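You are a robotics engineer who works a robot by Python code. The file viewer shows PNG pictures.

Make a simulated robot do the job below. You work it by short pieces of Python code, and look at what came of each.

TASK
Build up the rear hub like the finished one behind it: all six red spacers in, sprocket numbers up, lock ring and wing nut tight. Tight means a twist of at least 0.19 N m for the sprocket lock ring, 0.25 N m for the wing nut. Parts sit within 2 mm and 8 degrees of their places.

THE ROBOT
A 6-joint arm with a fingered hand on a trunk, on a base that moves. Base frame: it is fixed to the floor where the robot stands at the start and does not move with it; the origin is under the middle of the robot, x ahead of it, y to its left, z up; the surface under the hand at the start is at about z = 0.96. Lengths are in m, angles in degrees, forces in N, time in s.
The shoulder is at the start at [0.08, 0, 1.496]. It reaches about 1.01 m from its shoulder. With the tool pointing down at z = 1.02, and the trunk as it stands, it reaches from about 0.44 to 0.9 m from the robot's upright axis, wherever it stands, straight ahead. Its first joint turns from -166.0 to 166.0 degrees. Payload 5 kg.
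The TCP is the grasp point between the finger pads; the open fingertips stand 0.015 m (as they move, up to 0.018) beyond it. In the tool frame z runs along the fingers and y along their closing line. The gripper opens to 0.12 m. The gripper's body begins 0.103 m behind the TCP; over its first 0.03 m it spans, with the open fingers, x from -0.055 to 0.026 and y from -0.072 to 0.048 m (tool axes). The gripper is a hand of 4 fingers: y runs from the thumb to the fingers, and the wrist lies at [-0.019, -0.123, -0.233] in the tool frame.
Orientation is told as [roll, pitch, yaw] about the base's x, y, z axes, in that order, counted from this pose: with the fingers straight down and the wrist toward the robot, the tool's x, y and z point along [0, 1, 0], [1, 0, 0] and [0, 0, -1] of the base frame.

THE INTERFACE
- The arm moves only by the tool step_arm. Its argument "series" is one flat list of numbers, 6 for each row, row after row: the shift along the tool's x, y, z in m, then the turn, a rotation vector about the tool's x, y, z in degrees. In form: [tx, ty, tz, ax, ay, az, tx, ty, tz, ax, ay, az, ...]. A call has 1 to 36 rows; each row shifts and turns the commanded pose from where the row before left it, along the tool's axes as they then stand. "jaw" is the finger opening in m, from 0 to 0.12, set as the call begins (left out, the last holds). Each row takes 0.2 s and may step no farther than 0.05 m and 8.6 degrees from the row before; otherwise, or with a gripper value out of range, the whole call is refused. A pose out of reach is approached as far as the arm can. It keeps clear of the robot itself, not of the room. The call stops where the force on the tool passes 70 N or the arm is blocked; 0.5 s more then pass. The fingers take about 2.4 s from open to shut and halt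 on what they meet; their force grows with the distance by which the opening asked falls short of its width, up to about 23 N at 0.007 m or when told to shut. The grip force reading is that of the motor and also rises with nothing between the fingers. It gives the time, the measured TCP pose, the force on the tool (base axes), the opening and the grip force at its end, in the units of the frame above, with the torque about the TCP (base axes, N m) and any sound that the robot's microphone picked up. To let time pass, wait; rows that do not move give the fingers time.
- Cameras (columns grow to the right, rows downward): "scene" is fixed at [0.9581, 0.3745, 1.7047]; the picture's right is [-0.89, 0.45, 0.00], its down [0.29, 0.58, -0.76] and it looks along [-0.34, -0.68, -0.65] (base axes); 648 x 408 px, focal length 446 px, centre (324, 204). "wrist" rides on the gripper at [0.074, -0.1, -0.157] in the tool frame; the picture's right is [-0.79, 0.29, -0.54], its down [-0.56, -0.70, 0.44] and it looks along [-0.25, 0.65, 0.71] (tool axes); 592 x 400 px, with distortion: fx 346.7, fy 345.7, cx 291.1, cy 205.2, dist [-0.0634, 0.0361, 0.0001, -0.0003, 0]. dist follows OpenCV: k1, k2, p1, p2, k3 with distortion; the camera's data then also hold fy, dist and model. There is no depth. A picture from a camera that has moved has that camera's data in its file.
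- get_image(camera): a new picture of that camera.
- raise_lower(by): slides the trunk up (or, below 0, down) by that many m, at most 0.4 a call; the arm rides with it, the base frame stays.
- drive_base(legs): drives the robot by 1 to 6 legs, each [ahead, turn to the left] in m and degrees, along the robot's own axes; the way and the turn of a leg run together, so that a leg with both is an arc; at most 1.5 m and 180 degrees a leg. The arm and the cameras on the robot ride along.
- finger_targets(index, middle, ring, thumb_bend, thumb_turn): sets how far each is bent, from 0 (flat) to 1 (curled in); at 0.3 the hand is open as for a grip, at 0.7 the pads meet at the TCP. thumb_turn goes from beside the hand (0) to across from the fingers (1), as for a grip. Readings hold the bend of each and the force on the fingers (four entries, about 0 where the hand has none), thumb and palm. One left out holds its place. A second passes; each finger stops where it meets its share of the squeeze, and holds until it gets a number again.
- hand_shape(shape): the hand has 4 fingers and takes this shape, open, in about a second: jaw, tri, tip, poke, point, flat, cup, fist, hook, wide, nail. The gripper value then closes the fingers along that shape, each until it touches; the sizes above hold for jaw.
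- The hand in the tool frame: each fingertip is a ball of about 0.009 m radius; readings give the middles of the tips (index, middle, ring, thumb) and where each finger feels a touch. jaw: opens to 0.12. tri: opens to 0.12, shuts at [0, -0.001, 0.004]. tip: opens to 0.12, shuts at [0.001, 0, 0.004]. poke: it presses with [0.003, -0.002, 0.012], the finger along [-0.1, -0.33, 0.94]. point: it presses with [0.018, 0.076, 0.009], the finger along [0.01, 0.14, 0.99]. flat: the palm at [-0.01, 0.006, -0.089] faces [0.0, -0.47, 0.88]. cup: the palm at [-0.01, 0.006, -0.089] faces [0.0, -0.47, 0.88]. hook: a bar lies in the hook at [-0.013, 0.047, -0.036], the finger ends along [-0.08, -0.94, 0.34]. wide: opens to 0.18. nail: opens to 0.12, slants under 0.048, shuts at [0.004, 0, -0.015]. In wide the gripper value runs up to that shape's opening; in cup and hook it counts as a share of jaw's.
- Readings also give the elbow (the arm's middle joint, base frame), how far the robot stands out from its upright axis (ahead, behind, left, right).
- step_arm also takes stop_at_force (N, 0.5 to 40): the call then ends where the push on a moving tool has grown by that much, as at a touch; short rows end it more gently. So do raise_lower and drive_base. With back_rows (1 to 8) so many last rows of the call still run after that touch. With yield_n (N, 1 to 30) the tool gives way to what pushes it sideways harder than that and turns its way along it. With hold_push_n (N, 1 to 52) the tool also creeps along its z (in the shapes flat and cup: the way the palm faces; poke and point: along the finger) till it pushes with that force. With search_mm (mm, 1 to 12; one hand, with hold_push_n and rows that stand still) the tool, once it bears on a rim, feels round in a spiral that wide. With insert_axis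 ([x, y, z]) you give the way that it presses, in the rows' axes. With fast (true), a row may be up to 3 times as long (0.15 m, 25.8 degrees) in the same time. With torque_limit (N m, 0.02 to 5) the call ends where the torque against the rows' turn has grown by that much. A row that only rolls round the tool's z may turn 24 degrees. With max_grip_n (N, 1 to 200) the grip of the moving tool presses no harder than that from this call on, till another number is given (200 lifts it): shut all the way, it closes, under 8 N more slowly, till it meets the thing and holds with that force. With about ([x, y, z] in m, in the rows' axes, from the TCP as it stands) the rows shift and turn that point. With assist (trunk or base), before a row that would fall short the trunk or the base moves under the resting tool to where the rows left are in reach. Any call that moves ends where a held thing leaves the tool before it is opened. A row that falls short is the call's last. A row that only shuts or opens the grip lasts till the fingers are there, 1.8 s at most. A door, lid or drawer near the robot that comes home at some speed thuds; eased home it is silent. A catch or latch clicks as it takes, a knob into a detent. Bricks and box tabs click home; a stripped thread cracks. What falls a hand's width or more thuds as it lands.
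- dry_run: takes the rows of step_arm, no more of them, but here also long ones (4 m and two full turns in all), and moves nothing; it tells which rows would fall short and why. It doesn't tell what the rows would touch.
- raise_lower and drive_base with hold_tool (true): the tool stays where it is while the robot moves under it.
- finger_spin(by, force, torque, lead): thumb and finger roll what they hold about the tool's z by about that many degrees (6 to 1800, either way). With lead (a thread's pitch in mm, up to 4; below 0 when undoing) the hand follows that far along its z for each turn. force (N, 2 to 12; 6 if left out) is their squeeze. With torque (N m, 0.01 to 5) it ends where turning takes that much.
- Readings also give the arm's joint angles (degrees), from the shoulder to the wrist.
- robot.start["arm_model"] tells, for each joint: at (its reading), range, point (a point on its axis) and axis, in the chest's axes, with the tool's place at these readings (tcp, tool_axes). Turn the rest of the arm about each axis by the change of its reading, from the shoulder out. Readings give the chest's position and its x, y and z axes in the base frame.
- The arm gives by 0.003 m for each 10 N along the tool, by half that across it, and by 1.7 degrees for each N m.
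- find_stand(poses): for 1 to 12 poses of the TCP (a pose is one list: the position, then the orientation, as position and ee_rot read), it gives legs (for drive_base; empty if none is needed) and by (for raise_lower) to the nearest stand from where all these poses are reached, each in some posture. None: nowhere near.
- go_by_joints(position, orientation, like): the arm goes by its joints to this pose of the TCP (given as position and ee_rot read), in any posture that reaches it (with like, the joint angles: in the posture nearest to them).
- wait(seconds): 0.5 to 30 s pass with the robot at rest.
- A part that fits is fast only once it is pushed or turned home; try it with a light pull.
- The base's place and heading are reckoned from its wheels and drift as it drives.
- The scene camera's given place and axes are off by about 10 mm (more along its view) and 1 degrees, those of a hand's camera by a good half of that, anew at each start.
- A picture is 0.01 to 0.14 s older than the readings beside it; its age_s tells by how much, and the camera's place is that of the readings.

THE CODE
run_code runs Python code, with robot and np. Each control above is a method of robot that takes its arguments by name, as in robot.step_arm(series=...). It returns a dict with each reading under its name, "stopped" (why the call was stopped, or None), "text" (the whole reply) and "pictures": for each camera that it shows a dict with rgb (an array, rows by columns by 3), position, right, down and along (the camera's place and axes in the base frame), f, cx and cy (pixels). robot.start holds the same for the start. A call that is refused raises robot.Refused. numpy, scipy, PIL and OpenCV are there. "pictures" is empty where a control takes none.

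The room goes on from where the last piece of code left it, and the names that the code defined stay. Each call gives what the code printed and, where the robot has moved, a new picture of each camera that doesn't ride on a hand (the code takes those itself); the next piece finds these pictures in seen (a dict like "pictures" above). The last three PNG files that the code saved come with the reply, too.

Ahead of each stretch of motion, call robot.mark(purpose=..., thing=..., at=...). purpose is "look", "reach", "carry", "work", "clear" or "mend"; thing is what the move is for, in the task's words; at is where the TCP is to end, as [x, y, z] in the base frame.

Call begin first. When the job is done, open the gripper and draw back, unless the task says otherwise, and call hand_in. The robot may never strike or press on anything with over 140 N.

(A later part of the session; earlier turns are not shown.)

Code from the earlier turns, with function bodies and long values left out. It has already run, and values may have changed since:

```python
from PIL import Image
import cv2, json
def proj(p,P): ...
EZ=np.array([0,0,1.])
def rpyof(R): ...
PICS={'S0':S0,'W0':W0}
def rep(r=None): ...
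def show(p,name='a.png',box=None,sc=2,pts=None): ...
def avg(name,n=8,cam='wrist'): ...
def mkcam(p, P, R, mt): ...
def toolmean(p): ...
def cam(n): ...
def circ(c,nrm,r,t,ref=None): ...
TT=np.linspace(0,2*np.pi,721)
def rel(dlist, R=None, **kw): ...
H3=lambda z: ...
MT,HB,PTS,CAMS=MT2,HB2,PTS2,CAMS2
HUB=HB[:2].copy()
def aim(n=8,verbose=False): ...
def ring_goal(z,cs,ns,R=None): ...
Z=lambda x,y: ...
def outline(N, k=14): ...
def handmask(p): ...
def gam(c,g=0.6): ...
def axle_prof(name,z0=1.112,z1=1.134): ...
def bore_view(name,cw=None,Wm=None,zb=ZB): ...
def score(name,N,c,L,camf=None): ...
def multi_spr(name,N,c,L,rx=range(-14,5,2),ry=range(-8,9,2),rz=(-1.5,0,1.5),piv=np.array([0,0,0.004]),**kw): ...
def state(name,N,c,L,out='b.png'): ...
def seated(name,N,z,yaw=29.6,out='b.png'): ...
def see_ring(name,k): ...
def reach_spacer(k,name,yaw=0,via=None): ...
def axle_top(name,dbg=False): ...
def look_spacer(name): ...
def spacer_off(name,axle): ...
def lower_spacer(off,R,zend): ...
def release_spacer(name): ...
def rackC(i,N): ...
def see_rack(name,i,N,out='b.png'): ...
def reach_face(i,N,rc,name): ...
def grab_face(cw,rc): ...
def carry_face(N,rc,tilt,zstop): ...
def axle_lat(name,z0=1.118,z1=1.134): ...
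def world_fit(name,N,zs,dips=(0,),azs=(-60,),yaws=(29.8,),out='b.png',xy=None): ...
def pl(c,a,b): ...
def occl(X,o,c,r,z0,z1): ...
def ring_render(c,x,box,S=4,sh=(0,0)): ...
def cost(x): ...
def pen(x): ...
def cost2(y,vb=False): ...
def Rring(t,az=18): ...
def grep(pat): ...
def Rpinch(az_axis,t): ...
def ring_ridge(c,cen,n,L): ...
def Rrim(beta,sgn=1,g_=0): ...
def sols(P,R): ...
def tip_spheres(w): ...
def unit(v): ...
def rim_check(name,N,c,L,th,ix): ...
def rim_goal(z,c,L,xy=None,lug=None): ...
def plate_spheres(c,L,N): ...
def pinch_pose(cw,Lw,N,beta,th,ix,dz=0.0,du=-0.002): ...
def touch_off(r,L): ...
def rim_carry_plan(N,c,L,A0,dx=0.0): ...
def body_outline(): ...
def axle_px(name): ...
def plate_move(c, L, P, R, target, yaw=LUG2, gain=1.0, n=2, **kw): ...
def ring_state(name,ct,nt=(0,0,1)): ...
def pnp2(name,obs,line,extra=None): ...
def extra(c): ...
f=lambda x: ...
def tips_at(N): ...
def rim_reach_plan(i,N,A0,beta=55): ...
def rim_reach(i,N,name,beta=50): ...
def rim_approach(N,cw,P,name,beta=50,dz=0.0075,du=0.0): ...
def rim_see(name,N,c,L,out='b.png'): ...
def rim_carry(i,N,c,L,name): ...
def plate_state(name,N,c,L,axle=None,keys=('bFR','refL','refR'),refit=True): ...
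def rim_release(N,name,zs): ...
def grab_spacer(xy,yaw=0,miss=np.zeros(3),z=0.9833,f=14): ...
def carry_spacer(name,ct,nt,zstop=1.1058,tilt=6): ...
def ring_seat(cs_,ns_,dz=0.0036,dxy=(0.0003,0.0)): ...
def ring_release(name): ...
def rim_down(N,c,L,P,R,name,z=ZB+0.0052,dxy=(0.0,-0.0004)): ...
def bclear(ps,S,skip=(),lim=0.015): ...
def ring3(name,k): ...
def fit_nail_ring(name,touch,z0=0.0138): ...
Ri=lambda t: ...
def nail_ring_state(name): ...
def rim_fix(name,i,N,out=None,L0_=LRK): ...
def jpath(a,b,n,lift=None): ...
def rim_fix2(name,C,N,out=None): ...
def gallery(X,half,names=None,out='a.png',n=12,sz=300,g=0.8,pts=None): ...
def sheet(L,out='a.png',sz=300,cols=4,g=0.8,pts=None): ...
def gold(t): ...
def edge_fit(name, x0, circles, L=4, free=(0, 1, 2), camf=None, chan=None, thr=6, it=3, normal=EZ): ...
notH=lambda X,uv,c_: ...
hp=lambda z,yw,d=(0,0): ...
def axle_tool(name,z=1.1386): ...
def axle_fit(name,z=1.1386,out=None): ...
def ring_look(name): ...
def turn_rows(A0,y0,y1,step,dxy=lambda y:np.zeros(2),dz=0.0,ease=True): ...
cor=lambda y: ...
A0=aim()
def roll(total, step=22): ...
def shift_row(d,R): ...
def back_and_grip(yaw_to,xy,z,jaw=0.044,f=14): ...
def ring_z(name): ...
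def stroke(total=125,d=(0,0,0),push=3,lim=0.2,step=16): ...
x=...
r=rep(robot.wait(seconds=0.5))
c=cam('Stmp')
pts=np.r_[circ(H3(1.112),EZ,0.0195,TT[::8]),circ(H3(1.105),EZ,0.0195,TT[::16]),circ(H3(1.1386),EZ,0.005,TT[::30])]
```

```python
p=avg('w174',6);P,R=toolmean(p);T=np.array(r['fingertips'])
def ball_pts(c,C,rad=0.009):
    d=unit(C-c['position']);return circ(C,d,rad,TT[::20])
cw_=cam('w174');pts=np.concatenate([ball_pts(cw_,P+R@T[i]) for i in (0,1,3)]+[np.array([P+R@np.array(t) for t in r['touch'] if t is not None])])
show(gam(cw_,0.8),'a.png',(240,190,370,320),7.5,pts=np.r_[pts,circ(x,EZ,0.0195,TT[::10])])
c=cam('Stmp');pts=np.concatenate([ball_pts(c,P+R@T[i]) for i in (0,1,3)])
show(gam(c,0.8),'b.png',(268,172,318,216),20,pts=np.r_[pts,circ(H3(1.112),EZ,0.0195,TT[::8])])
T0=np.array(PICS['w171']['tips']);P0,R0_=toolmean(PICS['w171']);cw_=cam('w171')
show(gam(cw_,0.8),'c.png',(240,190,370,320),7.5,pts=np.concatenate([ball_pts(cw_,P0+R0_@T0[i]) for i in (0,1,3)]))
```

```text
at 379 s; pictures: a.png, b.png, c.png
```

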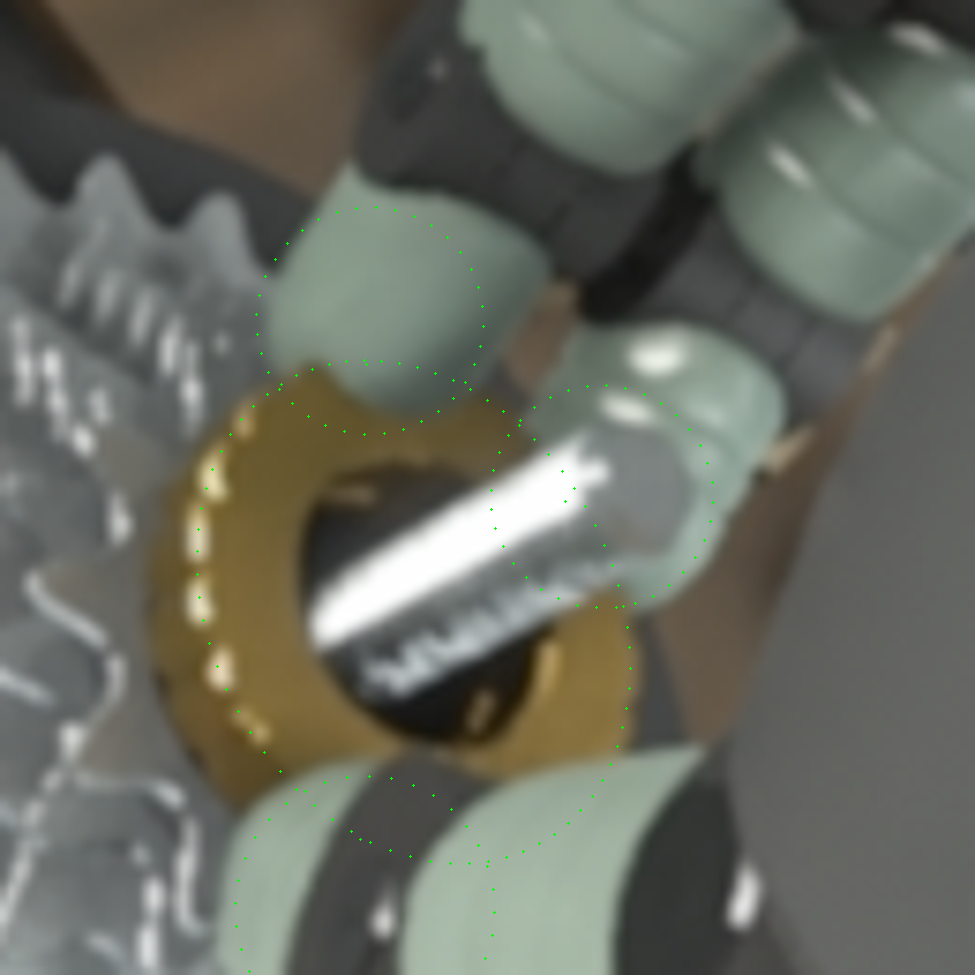

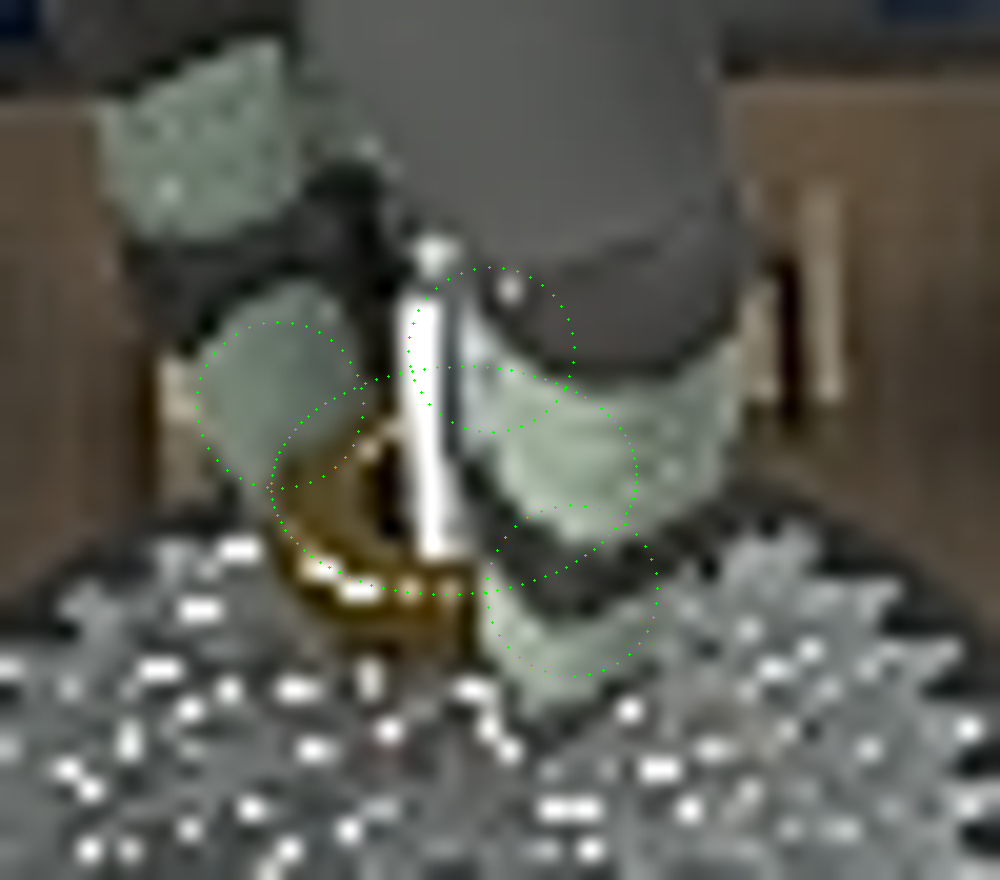

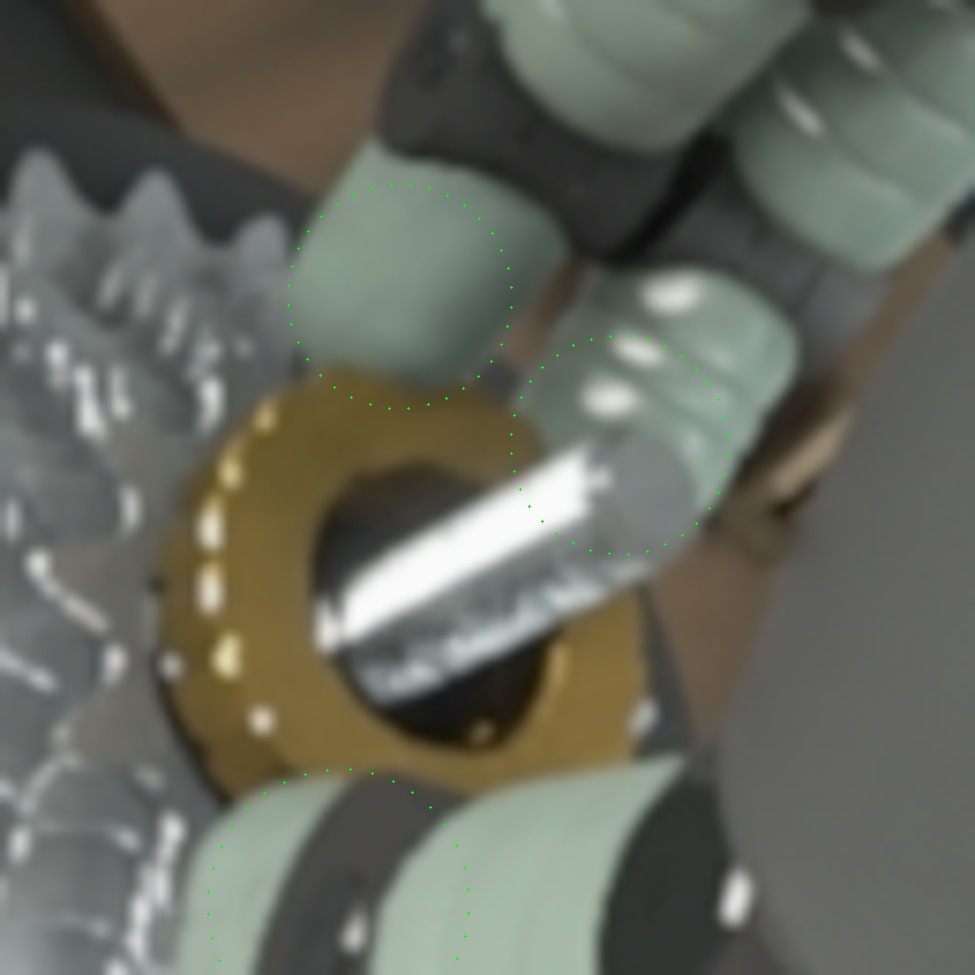

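```python
r=rel([[0,0,0.0015],[0,0,0.0015],[0,0,0.0015],[0,0,0],[0,0,0]],aim()[1]);print(r['fingertips'],r.get('touch'),r.get('mean force'))
p=avg('w175',6);x=ring_z('w175')
show(gam(cam('w175'),0.8),'a.png',(200,190,360,350),6,pts=np.r_[circ(x,EZ,0.0192,TT[::10])])
```

```text
t 379.9 P [ 0.7606 -0.0148  1.1162] rpy [ -0.2  -0.1 -65.9] F [-2.8  0.1 -3.8] T [ 0.008 -0.018  0.04 ] w 0.0263 gf 14.4 ff [6.0, 5.5, 0.1, 0.0, 11.1, 0.0] q [-6.7, 13.7, 0.0, 114.2, -38.1, -110.5, 53.3] stop None 
[[0.0121, 0.0202, 0.0048], [-0.0124, 0.0197, 0.0038], [-0.033, -0.0048, -0.0767], [-0.0026, -0.0246, 0.0028]] [[0.01, 0.0167, 0.0035], [-0.01, 0.0152, 0.0039], None, [-0.0009, -0.0199, 0.0024]] [-2.9, 1.52, -3.58]
w175 axle seen at HUB+ [-0.3 -2.2] tcp-axle [ -0.6  -0.3 -23. ] 84 0.36
w175 ring top 1.1113 137 0.67 in tool [0.0007 0.     0.0043]
at 380 s; pictures: scene, a.png
```

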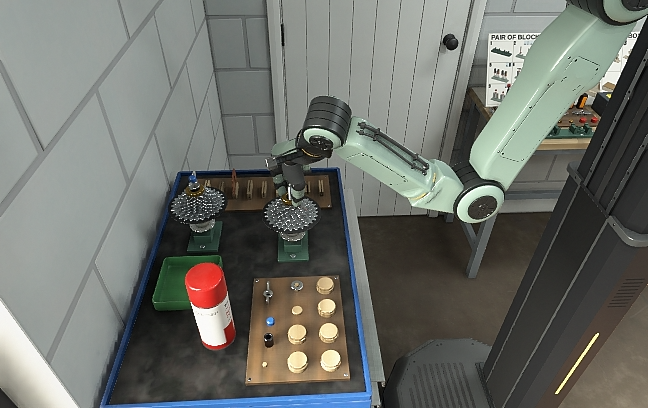

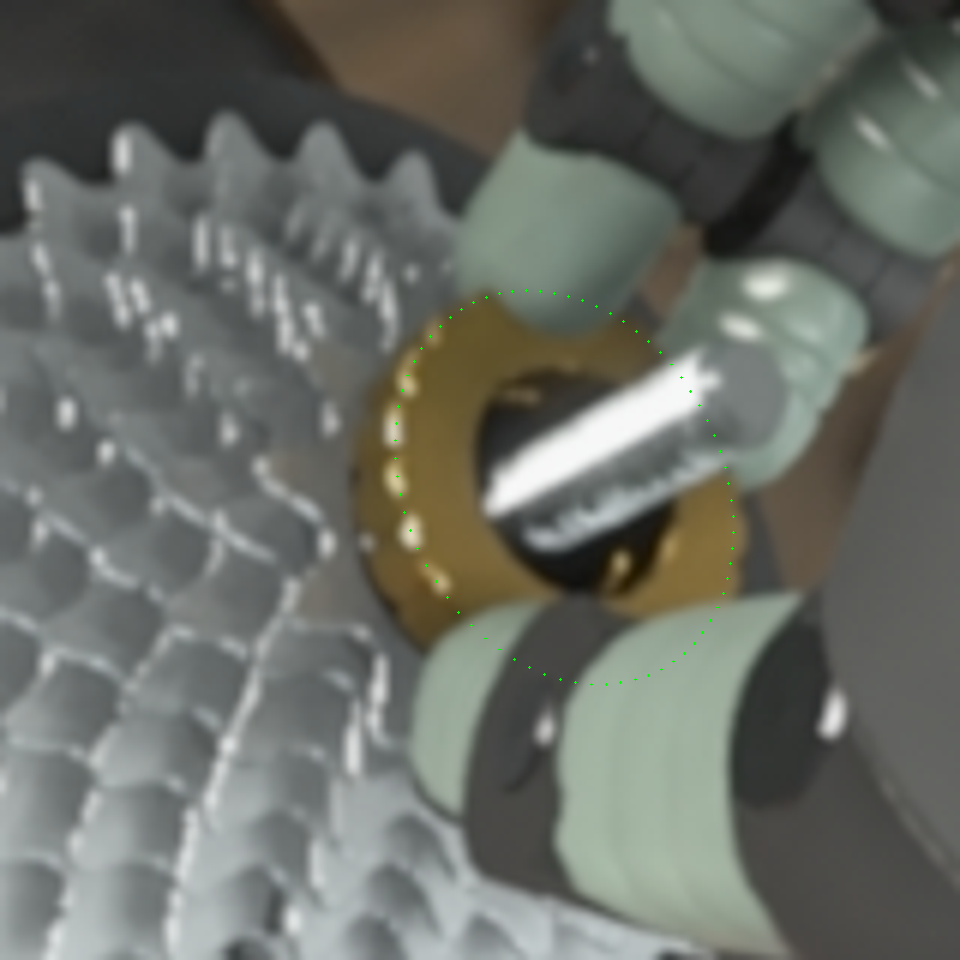

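```python
nn=176
def run_down(n,z,f=11,lim=0.13,y0=61,tot=128):
    global nn
    for k in range(n):
        back_and_grip(y0,HUB+[0.0002,-0.001],z,jaw=0.043,f=f)
        r=stroke(tot,push=0,lim=lim,step=19)
        name='w%d'%nn;nn+=1;p=avg(name,6);x=ring_z(name);print(r['fingertips'],'\n')
        if r['stopped']: break
    show(gam(cam(name),0.8),'a.png',(200,190,360,350),6,pts=np.r_[circ(x,EZ,0.0192,TT[::10])])
    return r
r=run_down(3,1.1152)
```

```text
t 383.9 P [ 0.7618 -0.0144  1.1146] rpy [-0.1  0.  61.1] F [-0.5  0.3  0.6] T [-0.038 -0.038  0.02 ] w 0.0441 gf 0.0 ff [0.0, 0.0, 0.0, 0.1, 0.0, 0.0] q [21.0, 20.4, 0.0, 103.9, 40.1, -112.3, -62.2] stop None 
t 385.2 P [ 0.7622 -0.0141  1.1141] rpy [ 0.   0.1 61. ] F [ 1.  -0.2  0.4] T [ 0.016 -0.037  0.02 ] w 0.0346 gf 5.3 ff [1.2, 0.8, 0.0, 0.0, 1.2, 0.0] q [20.9, 20.4, 0.0, 103.9, 40.1, -112.2, -62.2] stop None 
[[0.0058, 0.0243, 0.0142], [-0.0109, 0.0176, 0.0075], None, [0.0001, -0.0203, 0.003]]
t 387.2 P [ 0.7612 -0.0155  1.1156] rpy [  0.6  -0.3 -67.4] F [-3.7 -1.   2.3] T [-0.046 -0.02   0.08 ] w 0.0245 gf 11.1 ff [6.3, 4.7, 0.0, 0.1, 10.3, 0.1] q [-6.7, 13.7, 0.0, 114.0, -38.3, -110.4, 55.0] stop None 
[[0.0071, 0.0225, 0.0142], [-0.0107, 0.0147, 0.0037], None, [-0.001, -0.0215, 0.0032]]
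w176 axle seen at HUB+ [ 0.1 -1.8] tcp-axle [ -0.5  -0.9 -23.7] 74 0.45
w176 ring top 1.1114 134 0.76 in tool [ 0.0008 -0.0007  0.0035]
[[0.0123, 0.022, 0.0051], [-0.0118, 0.0189, 0.004], [-0.0333, -0.0057, -0.0783], [-0.0011, -0.0253, 0.0025]] 

t 391.8 P [ 0.7616 -0.0138  1.1162] rpy [-0.  -0.1 61.2] F [ 0.  -0.9  0.4] T [0.014 0.017 0.01 ] w 0.0428 gf 0.1 ff [0.0, 0.1, 0.2, 0.0, 0.1, 0.0] q [21.0, 20.6, 0.0, 103.8, 40.3, -112.5, -62.2] stop None 
t 393.2 P [ 0.7621 -0.0136  1.1167] rpy [-0.  -0.1 61.2] F [1.2 0.7 0.8] T [ 0.033 -0.051 -0.01 ] w 0.025 gf 8.8 ff [3.9, 2.8, 0.1, 0.0, 6.4, 0.1] q [21.0, 20.6, 0.0, 103.9, 40.3, -112.6, -62.1] stop None 
[[0.0102, 0.0171, 0.0049], [-0.0098, 0.0168, 0.0032], None, [-0.0002, -0.0199, 0.0037]]
t 395.5 P [ 0.7608 -0.0143  1.1163] rpy [ -0.    0.1 -67.1] F [-0.4 -1.7 -0.3] T [-0.013  0.005 -0.03 ] w 0.0228 gf 7.0 ff [6.5, 5.1, 0.0, 0.0, 7.5, 0.0] q [-6.8, 14.2, 0.0, 113.8, -38.2, -111.1, 54.2] stop None 
[[0.0109, 0.0168, 0.0047], [-0.0086, 0.0171, 0.004], None, [-0.0009, -0.0201, 0.0037]]
w177 axle seen at HUB+ [-0.8 -1.9] tcp-axle [  0.3   0.3 -22. ] 76 0.41
w177 ring top 1.1115 136 0.77 in tool [-0.0004  0.0001  0.0051]
[[0.0127, 0.0201, 0.0055], [-0.0111, 0.0198, 0.0052], [-0.0326, -0.0055, -0.0782], [-0.0015, -0.0241, 0.0028]] 

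t 399.0 P [ 0.7627 -0.0144  1.1148] rpy [-0.5  0.  61. ] F [ 0.2 -0.8  0.5] T [ 0.021 -0.023  0.   ] w 0.043 gf 0.0 ff [0.0, 0.0, 0.0, 0.1, 0.0, 0.1] q [20.9, 20.4, 0.0, 104.1, 40.0, -112.2, -62.3] stop None 
t 400.5 P [ 0.7628 -0.0143  1.1145] rpy [-0.2  0.2 60.8] F [-0.1  0.8  0.2] T [ 0.076  0.001 -0.01 ] w 0.0331 gf 9.0 ff [3.9, 2.5, 0.1, 0.1, 5.8, 0.1] q [20.9, 20.4, 0.0, 104.0, 40.0, -112.1, -62.1] stop None 
[[0.0068, 0.0223, 0.0114], [-0.0088, 0.0174, 0.0042], None, [-0.002, -0.0202, 0.003]]
t 402.6 P [ 0.7622 -0.0144  1.1151] rpy [  0.3  -0.5 -67.3] F [-1.9  0.6 -0.6] T [0.029 0.034 0.03 ] w 0.0295 gf 11.2 ff [4.5, 3.9, 0.0, 0.1, 9.4, 0.1] q [-6.8, 13.9, 0.0, 113.8, -38.5, -110.6, 54.8] stop None 
[[0.0096, 0.0166, 0.0037], [-0.01, 0.0172, 0.0033], None, [-0.0006, -0.0195, 0.0035]]
w178 axle seen at HUB+ [-0.6 -1.3] tcp-axle [  0.9  -0.4 -23.3] 84 0.87
w178 ring top 1.1115 139 0.63 in tool [-0.0007 -0.0008  0.0037]
[[0.0108, 0.0209, 0.0039], [-0.0125, 0.0209, 0.003], [-0.033, -0.0055, -0.0785], [-0.0005, -0.0244, 0.0027]]
at 403 s; pictures: scene, a.png
```

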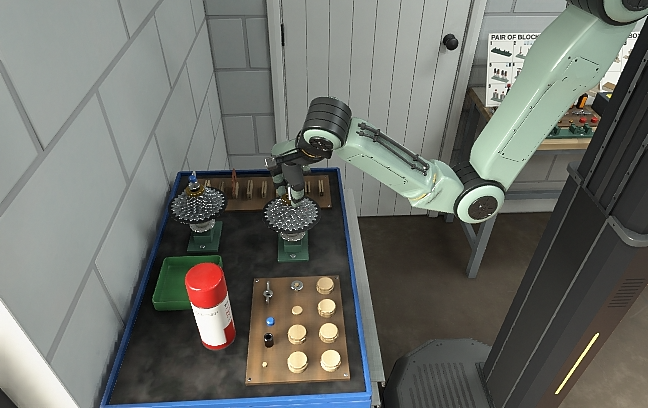

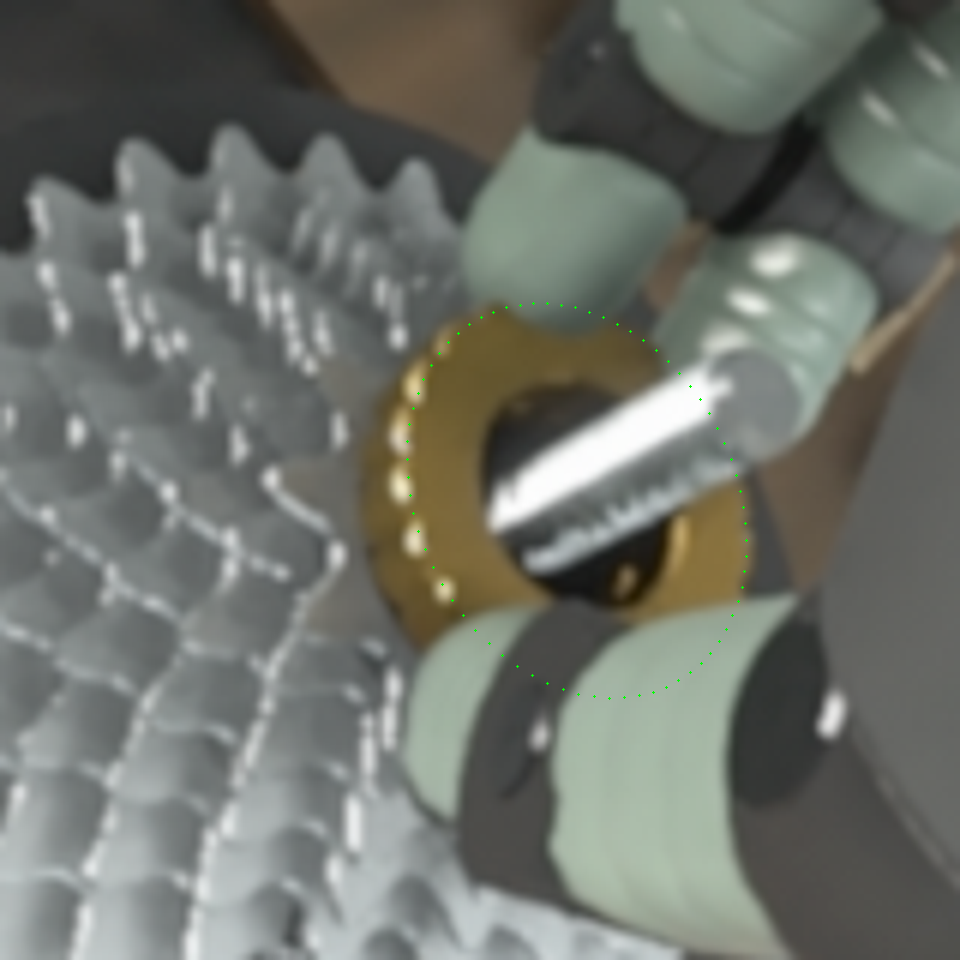

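```python
print([k for k in PICS if k[0]=='S'])
s=avg('S2',24,'scene')
a=gam(cam('Stmp'),0.8);b=gam(cam('S2'),0.8)
def crop(c,box,sc): return np.array(Image.fromarray(c['rgb']).crop(box).resize(((box[2]-box[0])*sc,(box[3]-box[1])*sc),Image.BICUBIC))
I=np.hstack([crop(a,(276,190,296,212),30),crop(b,(276,190,296,212),30)])
for y in range(0,660,60): I[y,::6]=(0,255,0)
Image.fromarray(I).save('a.png')
def unwrap(name,z,X=None,a0=0,a1=360,r0=0.016,r1=0.022):
    P,R=toolmean(PICS[name]);c=cam(name)
    x,k,m=edge_fit(name,H3(z),[(0,0.0192,None),(0,0.0108,None)],L=4,free=(0,1))
    A=np.radians(np.arange(a0,a1,0.25));rr=np.linspace(r0,r1,40);Xw=x+np.stack([np.outer(rr,np.cos(A)),np.outer(rr,np.sin(A)),np.zeros((40,len(A)))],-1)
    uv=proj(c,Xw.reshape(-1,3)).reshape(40,-1,2).astype(np.float32);return cv2.remap(gam(c,0.8)['rgb'],uv[...,0],uv[...,1],cv2.INTER_CUBIC)
I=np.vstack([unwrap(n,1.1115,a0=-40,a1=110) for n in ('w171','w173','w175','w176','w177','w178')])
Image.fromarray(I).resize((1200,480),Image.BICUBIC).save('b.png')
```

```text
['S0', 'S1', 'S2', 'S3', 'S4', 'S5', 'S6', 'S7', 'S8', 'S9', 'S10', 'S11', 'S12', 'S13', 'S14', 'S15', 'S16', 'S17', 'S18', 'S19', 'S20', 'S21', 'S22', 'S23', 'Stmp', 'S24']
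at 403 s; pictures: a.png, b.png
```

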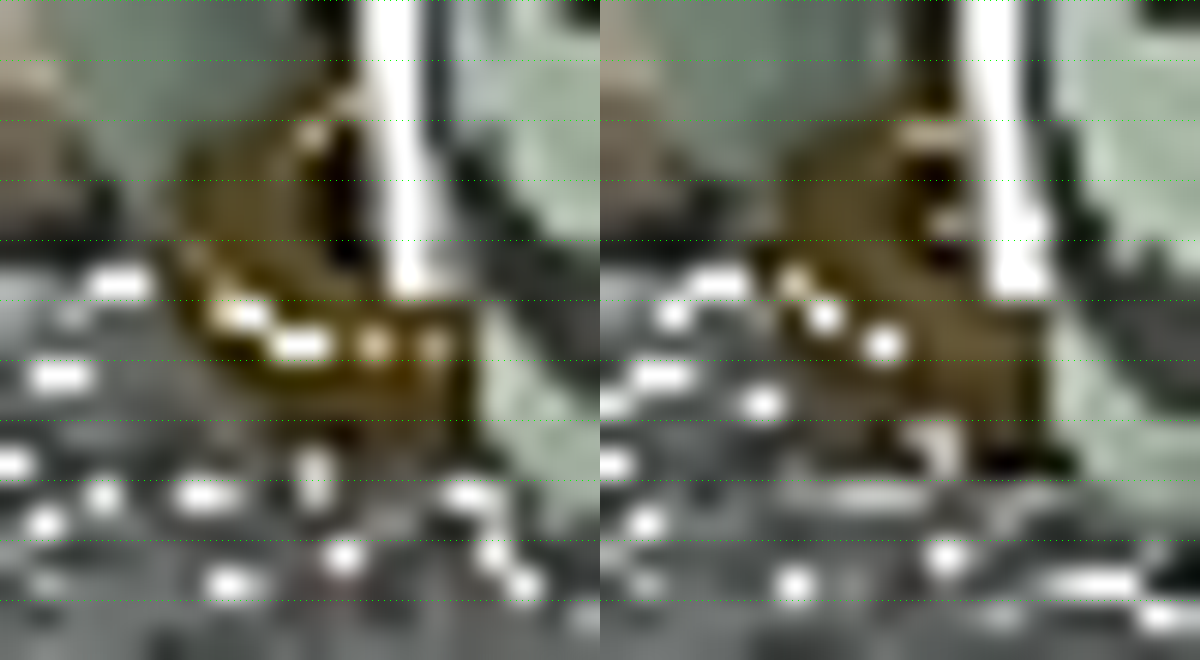

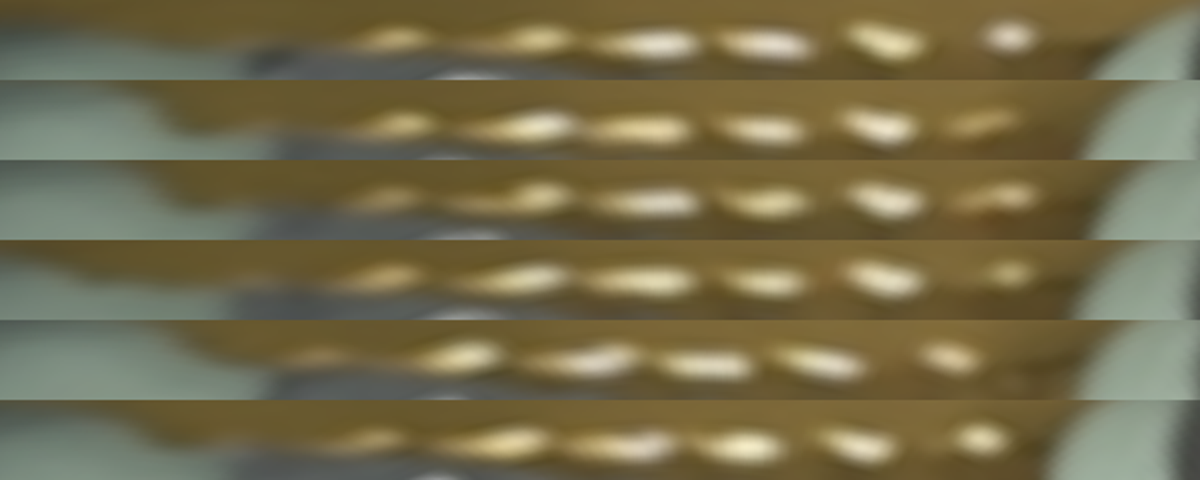

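```python
r=rep(robot.step_arm(series=[0,0,0,0,0,3.,0,0,0,0,0,3.]+[0.]*12,torque_limit=0.2));print(r['fingertips'],r.get('touch'))
p=avg('w179',8)
I=np.vstack([unwrap(n,1.1115,a0=-40,a1=110) for n in ('w178','w179')])
Image.fromarray(I).resize((1200,160),Image.BICUBIC).save('b.png')
x=ring_z('w179');show(gam(cam('w179'),0.8),'a.png',(200,190,360,350),6,pts=np.r_[circ(x,EZ,0.0192,TT[::10])])
```

```text
t 403.5 P [ 0.7621 -0.014   1.1153] rpy [ -0.1  -0.2 -73. ] F [-0.1  0.4  0. ] T [0.023 0.021 0.01 ] w 0.0297 gf 10.9 ff [5.1, 3.8, 0.0, 0.1, 9.1, 0.1] q [-7.5, 15.6, 0.0, 111.4, -40.6, -113.7, 59.1] stop None 
[[0.0108, 0.0209, 0.0039], [-0.0125, 0.0209, 0.003], [-0.033, -0.0055, -0.0785], [-0.0005, -0.0244, 0.0027]] [[0.01, 0.0163, 0.0041], [-0.0095, 0.0166, 0.0034], None, [-0.0008, -0.0203, 0.0027]]
w179 axle seen at HUB+ [ 0.3 -0.9] tcp-axle [  0.6  -0.2 -23.1] 80 0.71
w179 ring top 1.1113 142 0.68 in tool [-0.0005 -0.0004  0.0042]
at 404 s; pictures: scene, b.png, a.png
```

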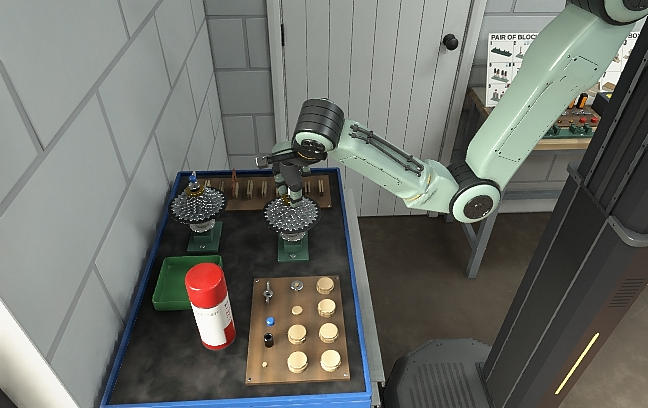

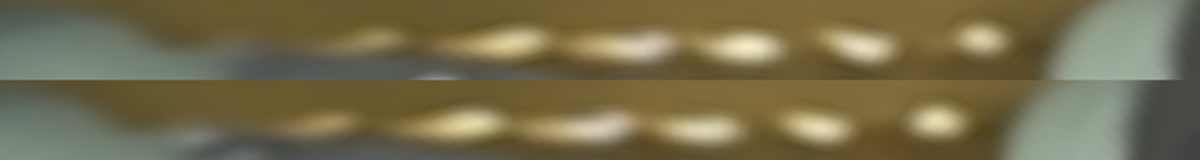

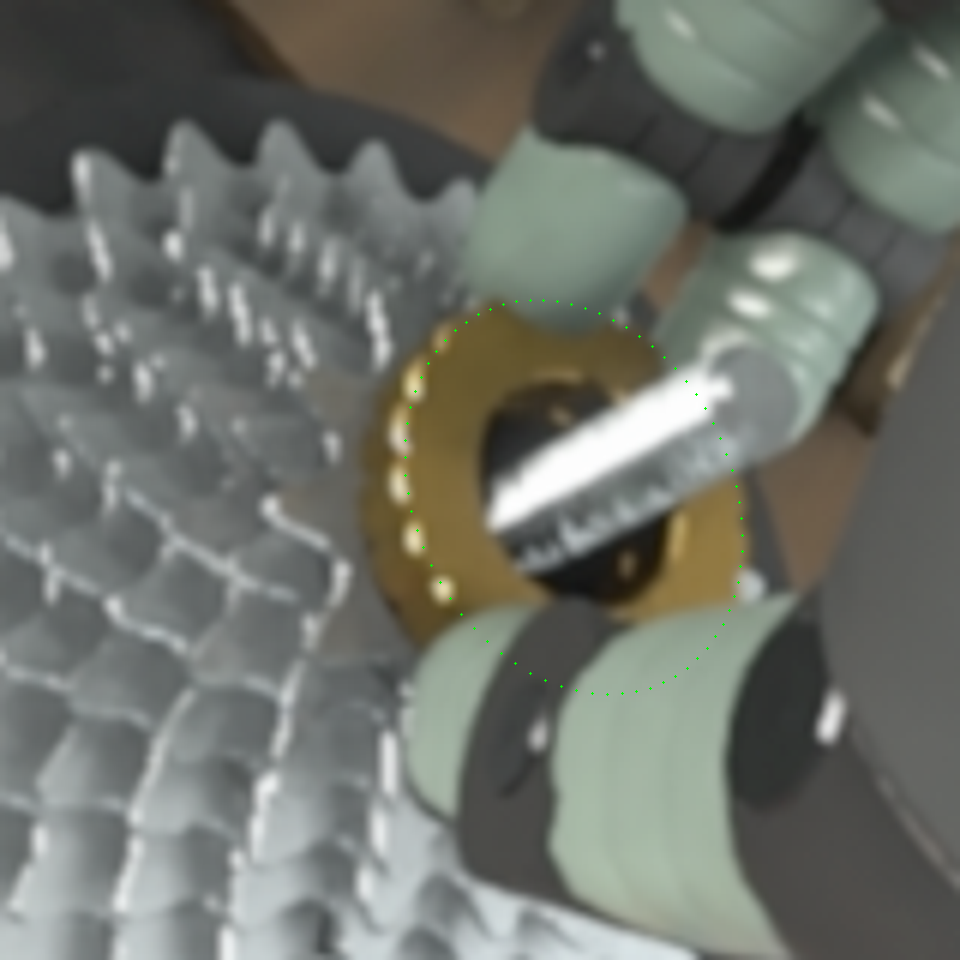

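```python
def run_down(n,z,f=11,lim=0.13,y0=62,tot=132,xy=(0.0,-0.001)):
    global nn
    for k in range(n):
        A0=aim();y=rpyof(A0[1])[2]
        r=rep(robot.step_arm(series=[0.]*6+shift_row(np.r_[HUB+xy,z]-A0[0],A0[1])+roll(y-y0,23),jaw=0.042))
        r=rep(robot.step_arm(series=[0.]*6+roll(tot,19),jaw=0.0,max_grip_n=f,torque_limit=lim));print(r.get('touch'))
        name='w%d'%nn;nn+=1;p=avg(name,6);x=ring_z(name);print(r['fingertips'],'\n')
        if r['stopped']: break
    show(gam(cam(name),0.8),'a.png',(200,190,360,350),6,pts=np.r_[circ(x,EZ,0.0192,TT[::10])])
    return r
nn=180;r=run_down(3,1.1158)
```

```text
t 407.0 P [ 0.7603 -0.0148  1.1161] rpy [-0.2  0.  62.3] F [0.8 0.8 0.3] T [-0.018 -0.008  0.   ] w 0.0438 gf 0.1 ff [0.1, 0.0, 0.0, 0.0, 0.0, 0.0] q [21.0, 20.7, 0.0, 103.7, 40.5, -113.0, -63.1] stop None 
t 409.9 P [ 0.7609 -0.0133  1.1149] rpy [  0.2   0.  -70.5] F [ 2.4  3.1 -0.1] T [0.044 0.074 0.04 ] w 0.0331 gf 10.3 ff [5.5, 3.3, 0.0, 0.0, 10.3, 0.0] q [-7.2, 14.8, 0.0, 112.8, -39.6, -112.5, 57.3] stop None 
[[0.0086, 0.0181, 0.0048], [-0.0091, 0.0191, 0.0044], None, [-0.0001, -0.0193, 0.0037]]
w180 axle seen at HUB+ [-1.4 -1.2] tcp-axle [  0.7   0.3 -23.1] 82 0.39
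w180 ring top 1.1103 149 0.69 in tool [-0.0008  0.0001  0.0053]
[[0.0126, 0.0239, 0.0039], [-0.0114, 0.0243, 0.0041], [-0.0331, -0.0066, -0.0784], [0.0008, -0.0273, 0.0026]] 

t 413.7 P [ 0.7611 -0.0133  1.1154] rpy [ 0.   0.1 62.4] F [-0.1  0.7  0.5] T [ 0.021  0.053 -0.01 ] w 0.0427 gf 0.0 ff [0.0, 0.1, 0.0, 0.0, 0.0, 0.1] q [20.9, 20.9, 0.0, 103.4, 40.4, -113.1, -63.0] stop None 
t 416.7 P [ 0.7615 -0.0149  1.1161] rpy [ -0.   -0.1 -70.2] F [0.4 0.1 0.4] T [ 0.044 -0.025  0.07 ] w 0.0301 gf 11.2 ff [5.7, 4.6, 0.0, 0.0, 10.1, 0.0] q [-7.1, 15.0, 0.0, 112.7, -39.4, -112.5, 56.7] stop None 
[[0.0087, 0.0168, 0.0044], [-0.0087, 0.0171, 0.0048], None, [0.001, -0.0202, 0.005]]
w181 axle seen at HUB+ [-1.4 -1.5] tcp-axle [  1.   -0.  -21.6] 79 0.36
w181 ring top 1.1102 148 0.7 in tool [-0.0009 -0.0003  0.0067]
[[0.0118, 0.0226, 0.005], [-0.0104, 0.0244, 0.0048], [-0.0328, -0.0045, -0.0782], [-0.0002, -0.0267, 0.0035]] 

t 420.1 P [ 0.7602 -0.0151  1.1158] rpy [-0.1 -0.2 62.2] F [0.2 0.5 0. ] T [-0.005 -0.013 -0.01 ] w 0.0402 gf 0.0 ff [0.0, 0.1, 0.0, 0.0, 0.0, 0.0] q [21.1, 20.7, 0.0, 103.6, 40.6, -113.0, -63.0] stop None 
t 422.9 P [ 0.7606 -0.0136  1.1161] rpy [  0.1   0.1 -70.1] F [-1.6  1.5 -0.3] T [0.093 0.063 0.01 ] w 0.0278 gf 11.0 ff [5.5, 7.3, 0.1, 0.0, 9.4, 0.0] q [-7.0, 14.9, 0.0, 112.8, -39.2, -112.5, 56.8] stop None 
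[[0.0106, 0.0169, 0.0055], [-0.0073, 0.0187, 0.0086], None, [-0.0009, -0.0196, 0.0058]]
w182 axle seen at HUB+ [-1.5 -1.4] tcp-axle [  0.6   0.7 -21.8] 81 0.58
w182 ring top 1.1101 141 0.7 in tool [-0.0009  0.0005  0.0066]
[[0.0125, 0.0201, 0.0043], [-0.0106, 0.0208, 0.0028], [-0.033, -0.0056, -0.0775], [-0.0001, -0.0232, 0.0032]]
at 423 s; pictures: scene, a.png
```

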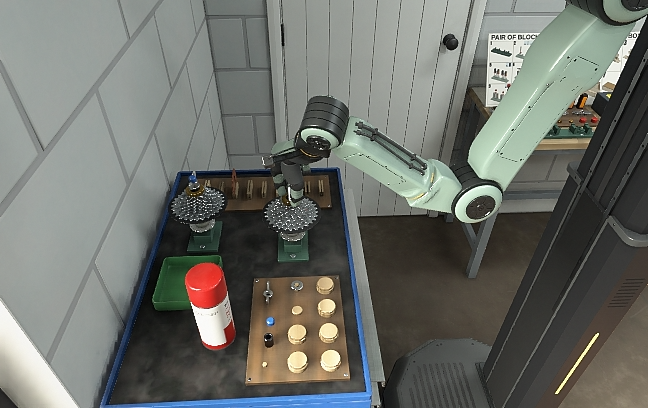

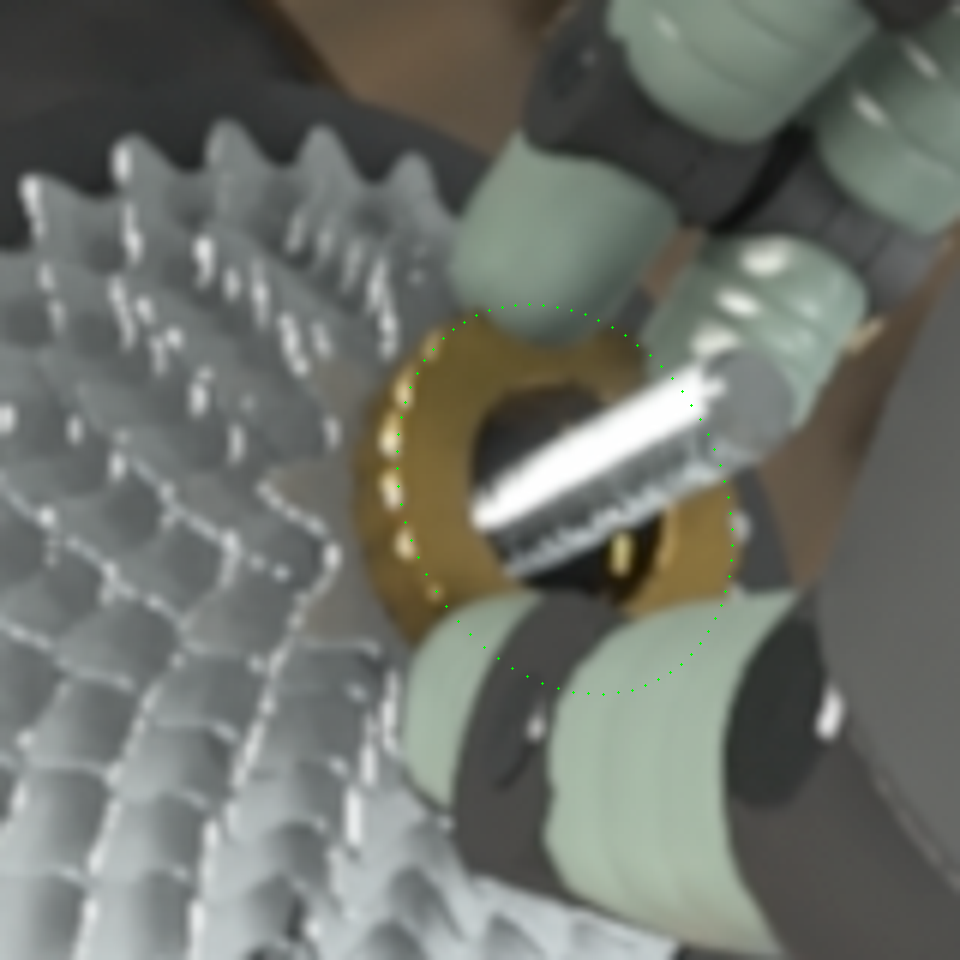

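```python
r=run_down(3,1.1154)
```

```text
t 426.2 P [ 0.7622 -0.0152  1.1166] rpy [ 0.  -0.1 62. ] F [-0.7 -0.6 -0.6] T [-0.003  0.031 -0.04 ] w 0.0442 gf 0.0 ff [0.0, 0.1, 0.0, 0.0, 0.0, 0.0] q [21.0, 20.9, 0.0, 103.4, 40.5, -112.8, -62.9] stop None 
t 428.9 P [ 0.762  -0.015   1.1152] rpy [  0.2  -0.4 -70.2] F [-3.1 -1.6  0.8] T [0.029 0.034 0.02 ] w 0.0309 gf 11.0 ff [4.7, 4.7, 0.0, 0.0, 8.8, 0.1] q [-7.2, 14.9, 0.0, 112.7, -39.7, -112.3, 57.1] stop None 
[[0.009, 0.018, 0.0061], [-0.0082, 0.0169, 0.0061], None, [-0.0011, -0.0202, 0.0057]]
w183 axle seen at HUB+ [-0.3 -1. ] tcp-axle [  0.3  -0.7 -22.8] 76 0.39
w183 ring top 1.1095 147 0.75 in tool [-0.0001 -0.0008  0.0063]
[[0.0116, 0.0239, 0.0057], [-0.0122, 0.0233, 0.004], [-0.0337, -0.0048, -0.0779], [-0.0016, -0.0274, 0.0024]] 

t 432.2 P [ 0.7619 -0.0141  1.1145] rpy [ 0.1 -0.1 62.1] F [ 0.7 -0.4 -0.7] T [0.014 0.017 0.   ] w 0.042 gf 0.1 ff [0.0, 0.1, 0.0, 0.0, 0.0, 0.0] q [20.9, 20.8, 0.0, 103.4, 40.5, -112.9, -63.0] stop None 
t 435.1 P [ 0.7614 -0.015   1.1178] rpy [  0.4  -0.1 -70. ] F [0.9 0.4 3.5] T [ 0.036 -0.006  0.03 ] w 0.0271 gf 4.5 ff [2.8, 0.7, 0.1, 0.1, 4.1, 0.0] q [-7.0, 14.7, 0.0, 113.2, -39.3, -112.3, 56.7] stop None 
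[[0.0085, 0.0167, 0.0081], [-0.0069, 0.0182, 0.0081], None, [-0.0002, -0.0206, 0.0084]]
w184 axle seen at HUB+ [-0.9 -2.3] tcp-axle [  0.7   0.1 -20.7] 85 0.33
w184 ring top 1.1091 132 0.71 in tool [-0.0007 -0.0002  0.0088]
[[0.0111, 0.0199, 0.0053], [-0.0119, 0.0216, 0.0044], [-0.033, -0.007, -0.0725], [0.0007, -0.0237, 0.0034]] 

t 439.1 P [ 0.7626 -0.0152  1.1142] rpy [-0.1 -0.1 62. ] F [ 0.3  0.6 -0.2] T [ 0.045 -0.002  0.03 ] w 0.0425 gf 0.0 ff [0.0, 0.0, 0.1, 0.0, 0.1, 0.0] q [20.9, 20.7, 0.0, 103.4, 40.4, -112.7, -63.1] stop None 
t 441.9 P [ 0.7604 -0.0158  1.1175] rpy [  0.4  -0.2 -70. ] F [-1.5  2.   1.7] T [ 0.057 -0.03   0.03 ] w 0.0257 gf 5.4 ff [1.3, 1.5, 0.1, 0.0, 4.0, 0.1] q [-7.0, 14.8, 0.0, 113.0, -39.4, -112.2, 56.8] stop None 
[[0.0094, 0.0171, 0.0082], [-0.0052, 0.0178, 0.0128], None, [-0.0008, -0.0204, 0.0082]]
w185 axle seen at HUB+ [-1.8 -1.9] tcp-axle [  1.1  -0.1 -20.9] 84 0.35
w185 ring top 1.1088 127 0.68 in tool [-0.0011 -0.0005  0.0088]
[[0.0107, 0.0198, 0.0047], [-0.0104, 0.0217, 0.0058], [-0.033, -0.0083, -0.0729], [-0.0015, -0.0231, 0.0029]]
at 442 s; pictures: scene, a.png
```

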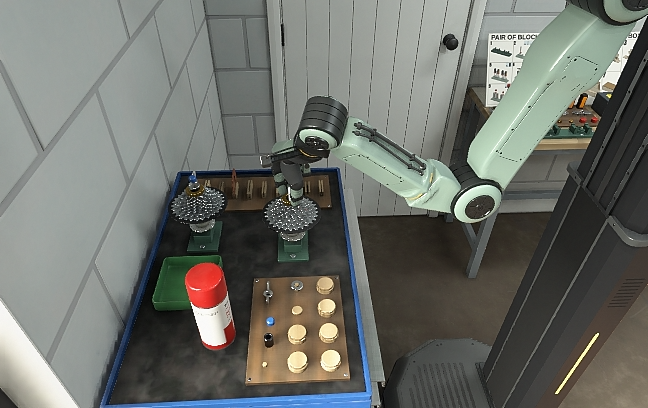

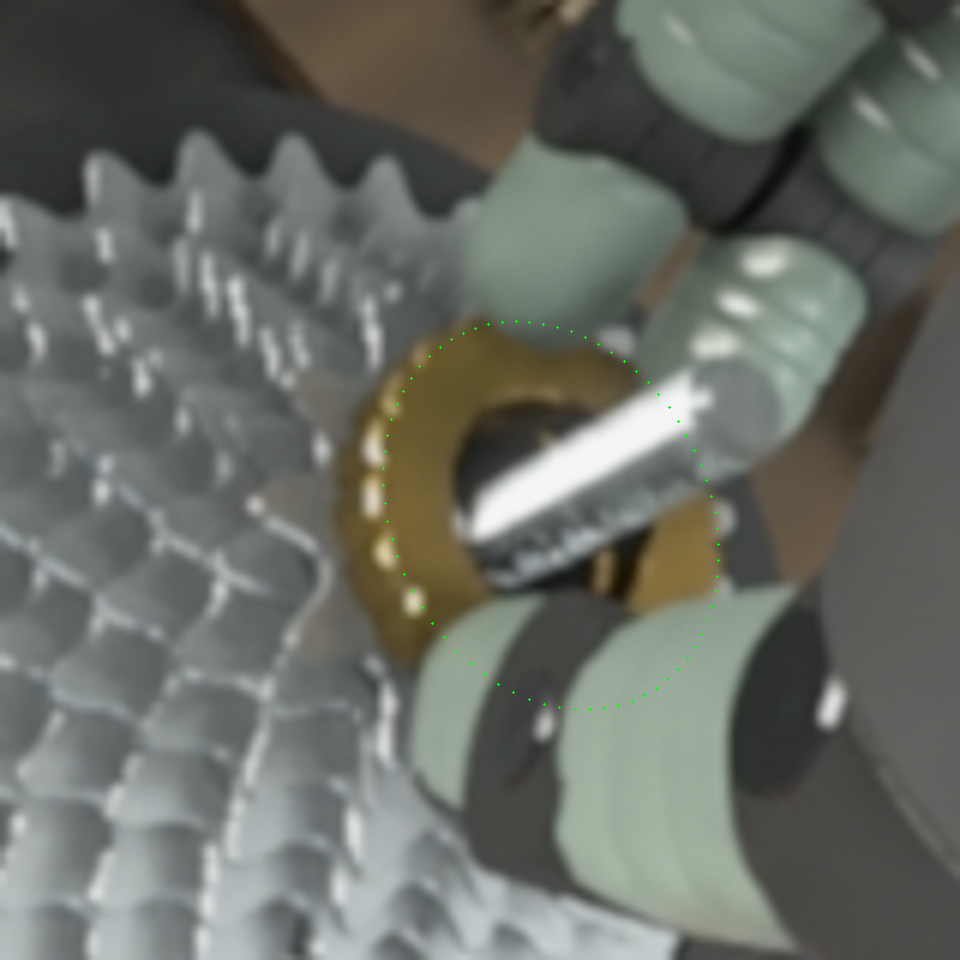

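```python
A0=aim();y=rpyof(A0[1])[2]
r=rep(robot.step_arm(series=[0.]*6+shift_row(np.r_[HUB+[0.0,-0.0008],1.1178]-A0[0],A0[1])+roll(y-62,23),jaw=0.042))
r=rep(robot.step_arm(series=[0.]*18,jaw=0.0,max_grip_n=22));print(r['fingertips'],r.get('touch'),r.get('mean force'))
p=avg('w186',6);x=ring_z('w186');show(gam(cam('w186'),0.8),'a.png',(200,190,360,350),6,pts=np.r_[circ(x,EZ,0.0192,TT[::10])])
```

```text
t 445.2 P [ 0.7599 -0.0144  1.1189] rpy [-0.   0.1 61.9] F [ 0.2  0.1 -1. ] T [0.009 0.004 0.01 ] w 0.0408 gf 0.1 ff [0.1, 0.1, 0.0, 0.1, 0.0, 0.0] q [20.9, 20.8, 0.0, 103.9, 40.4, -113.2, -62.5] stop None 
t 446.6 P [ 0.762  -0.0148  1.1187] rpy [ 0.   0.2 61.9] F [-0.3 -1.   1.5] T [ 0.043  0.052 -0.02 ] w 0.0306 gf 5.2 ff [1.9, 1.7, 0.0, 0.0, 4.8, 0.0] q [20.9, 21.0, 0.0, 103.8, 40.3, -113.2, -62.4] stop None 
[[0.0125, 0.0238, 0.0049], [-0.011, 0.0239, 0.0046], [-0.0327, -0.0084, -0.0687], [-0.0003, -0.0259, 0.0038]] [[0.0078, 0.0194, 0.0094], [-0.0066, 0.0193, 0.0093], None, [-0.0009, -0.0196, 0.0083]] [-0.34, -0.01, 0.81]
w186 axle seen at HUB+ [1.  0.3] tcp-axle [ -1.3  -0.1 -20. ] 90 0.11
w186 ring top 1.1096 139 0.94 in tool [-0.0011  0.0008  0.0089]
at 447 s; pictures: scene, a.png
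```

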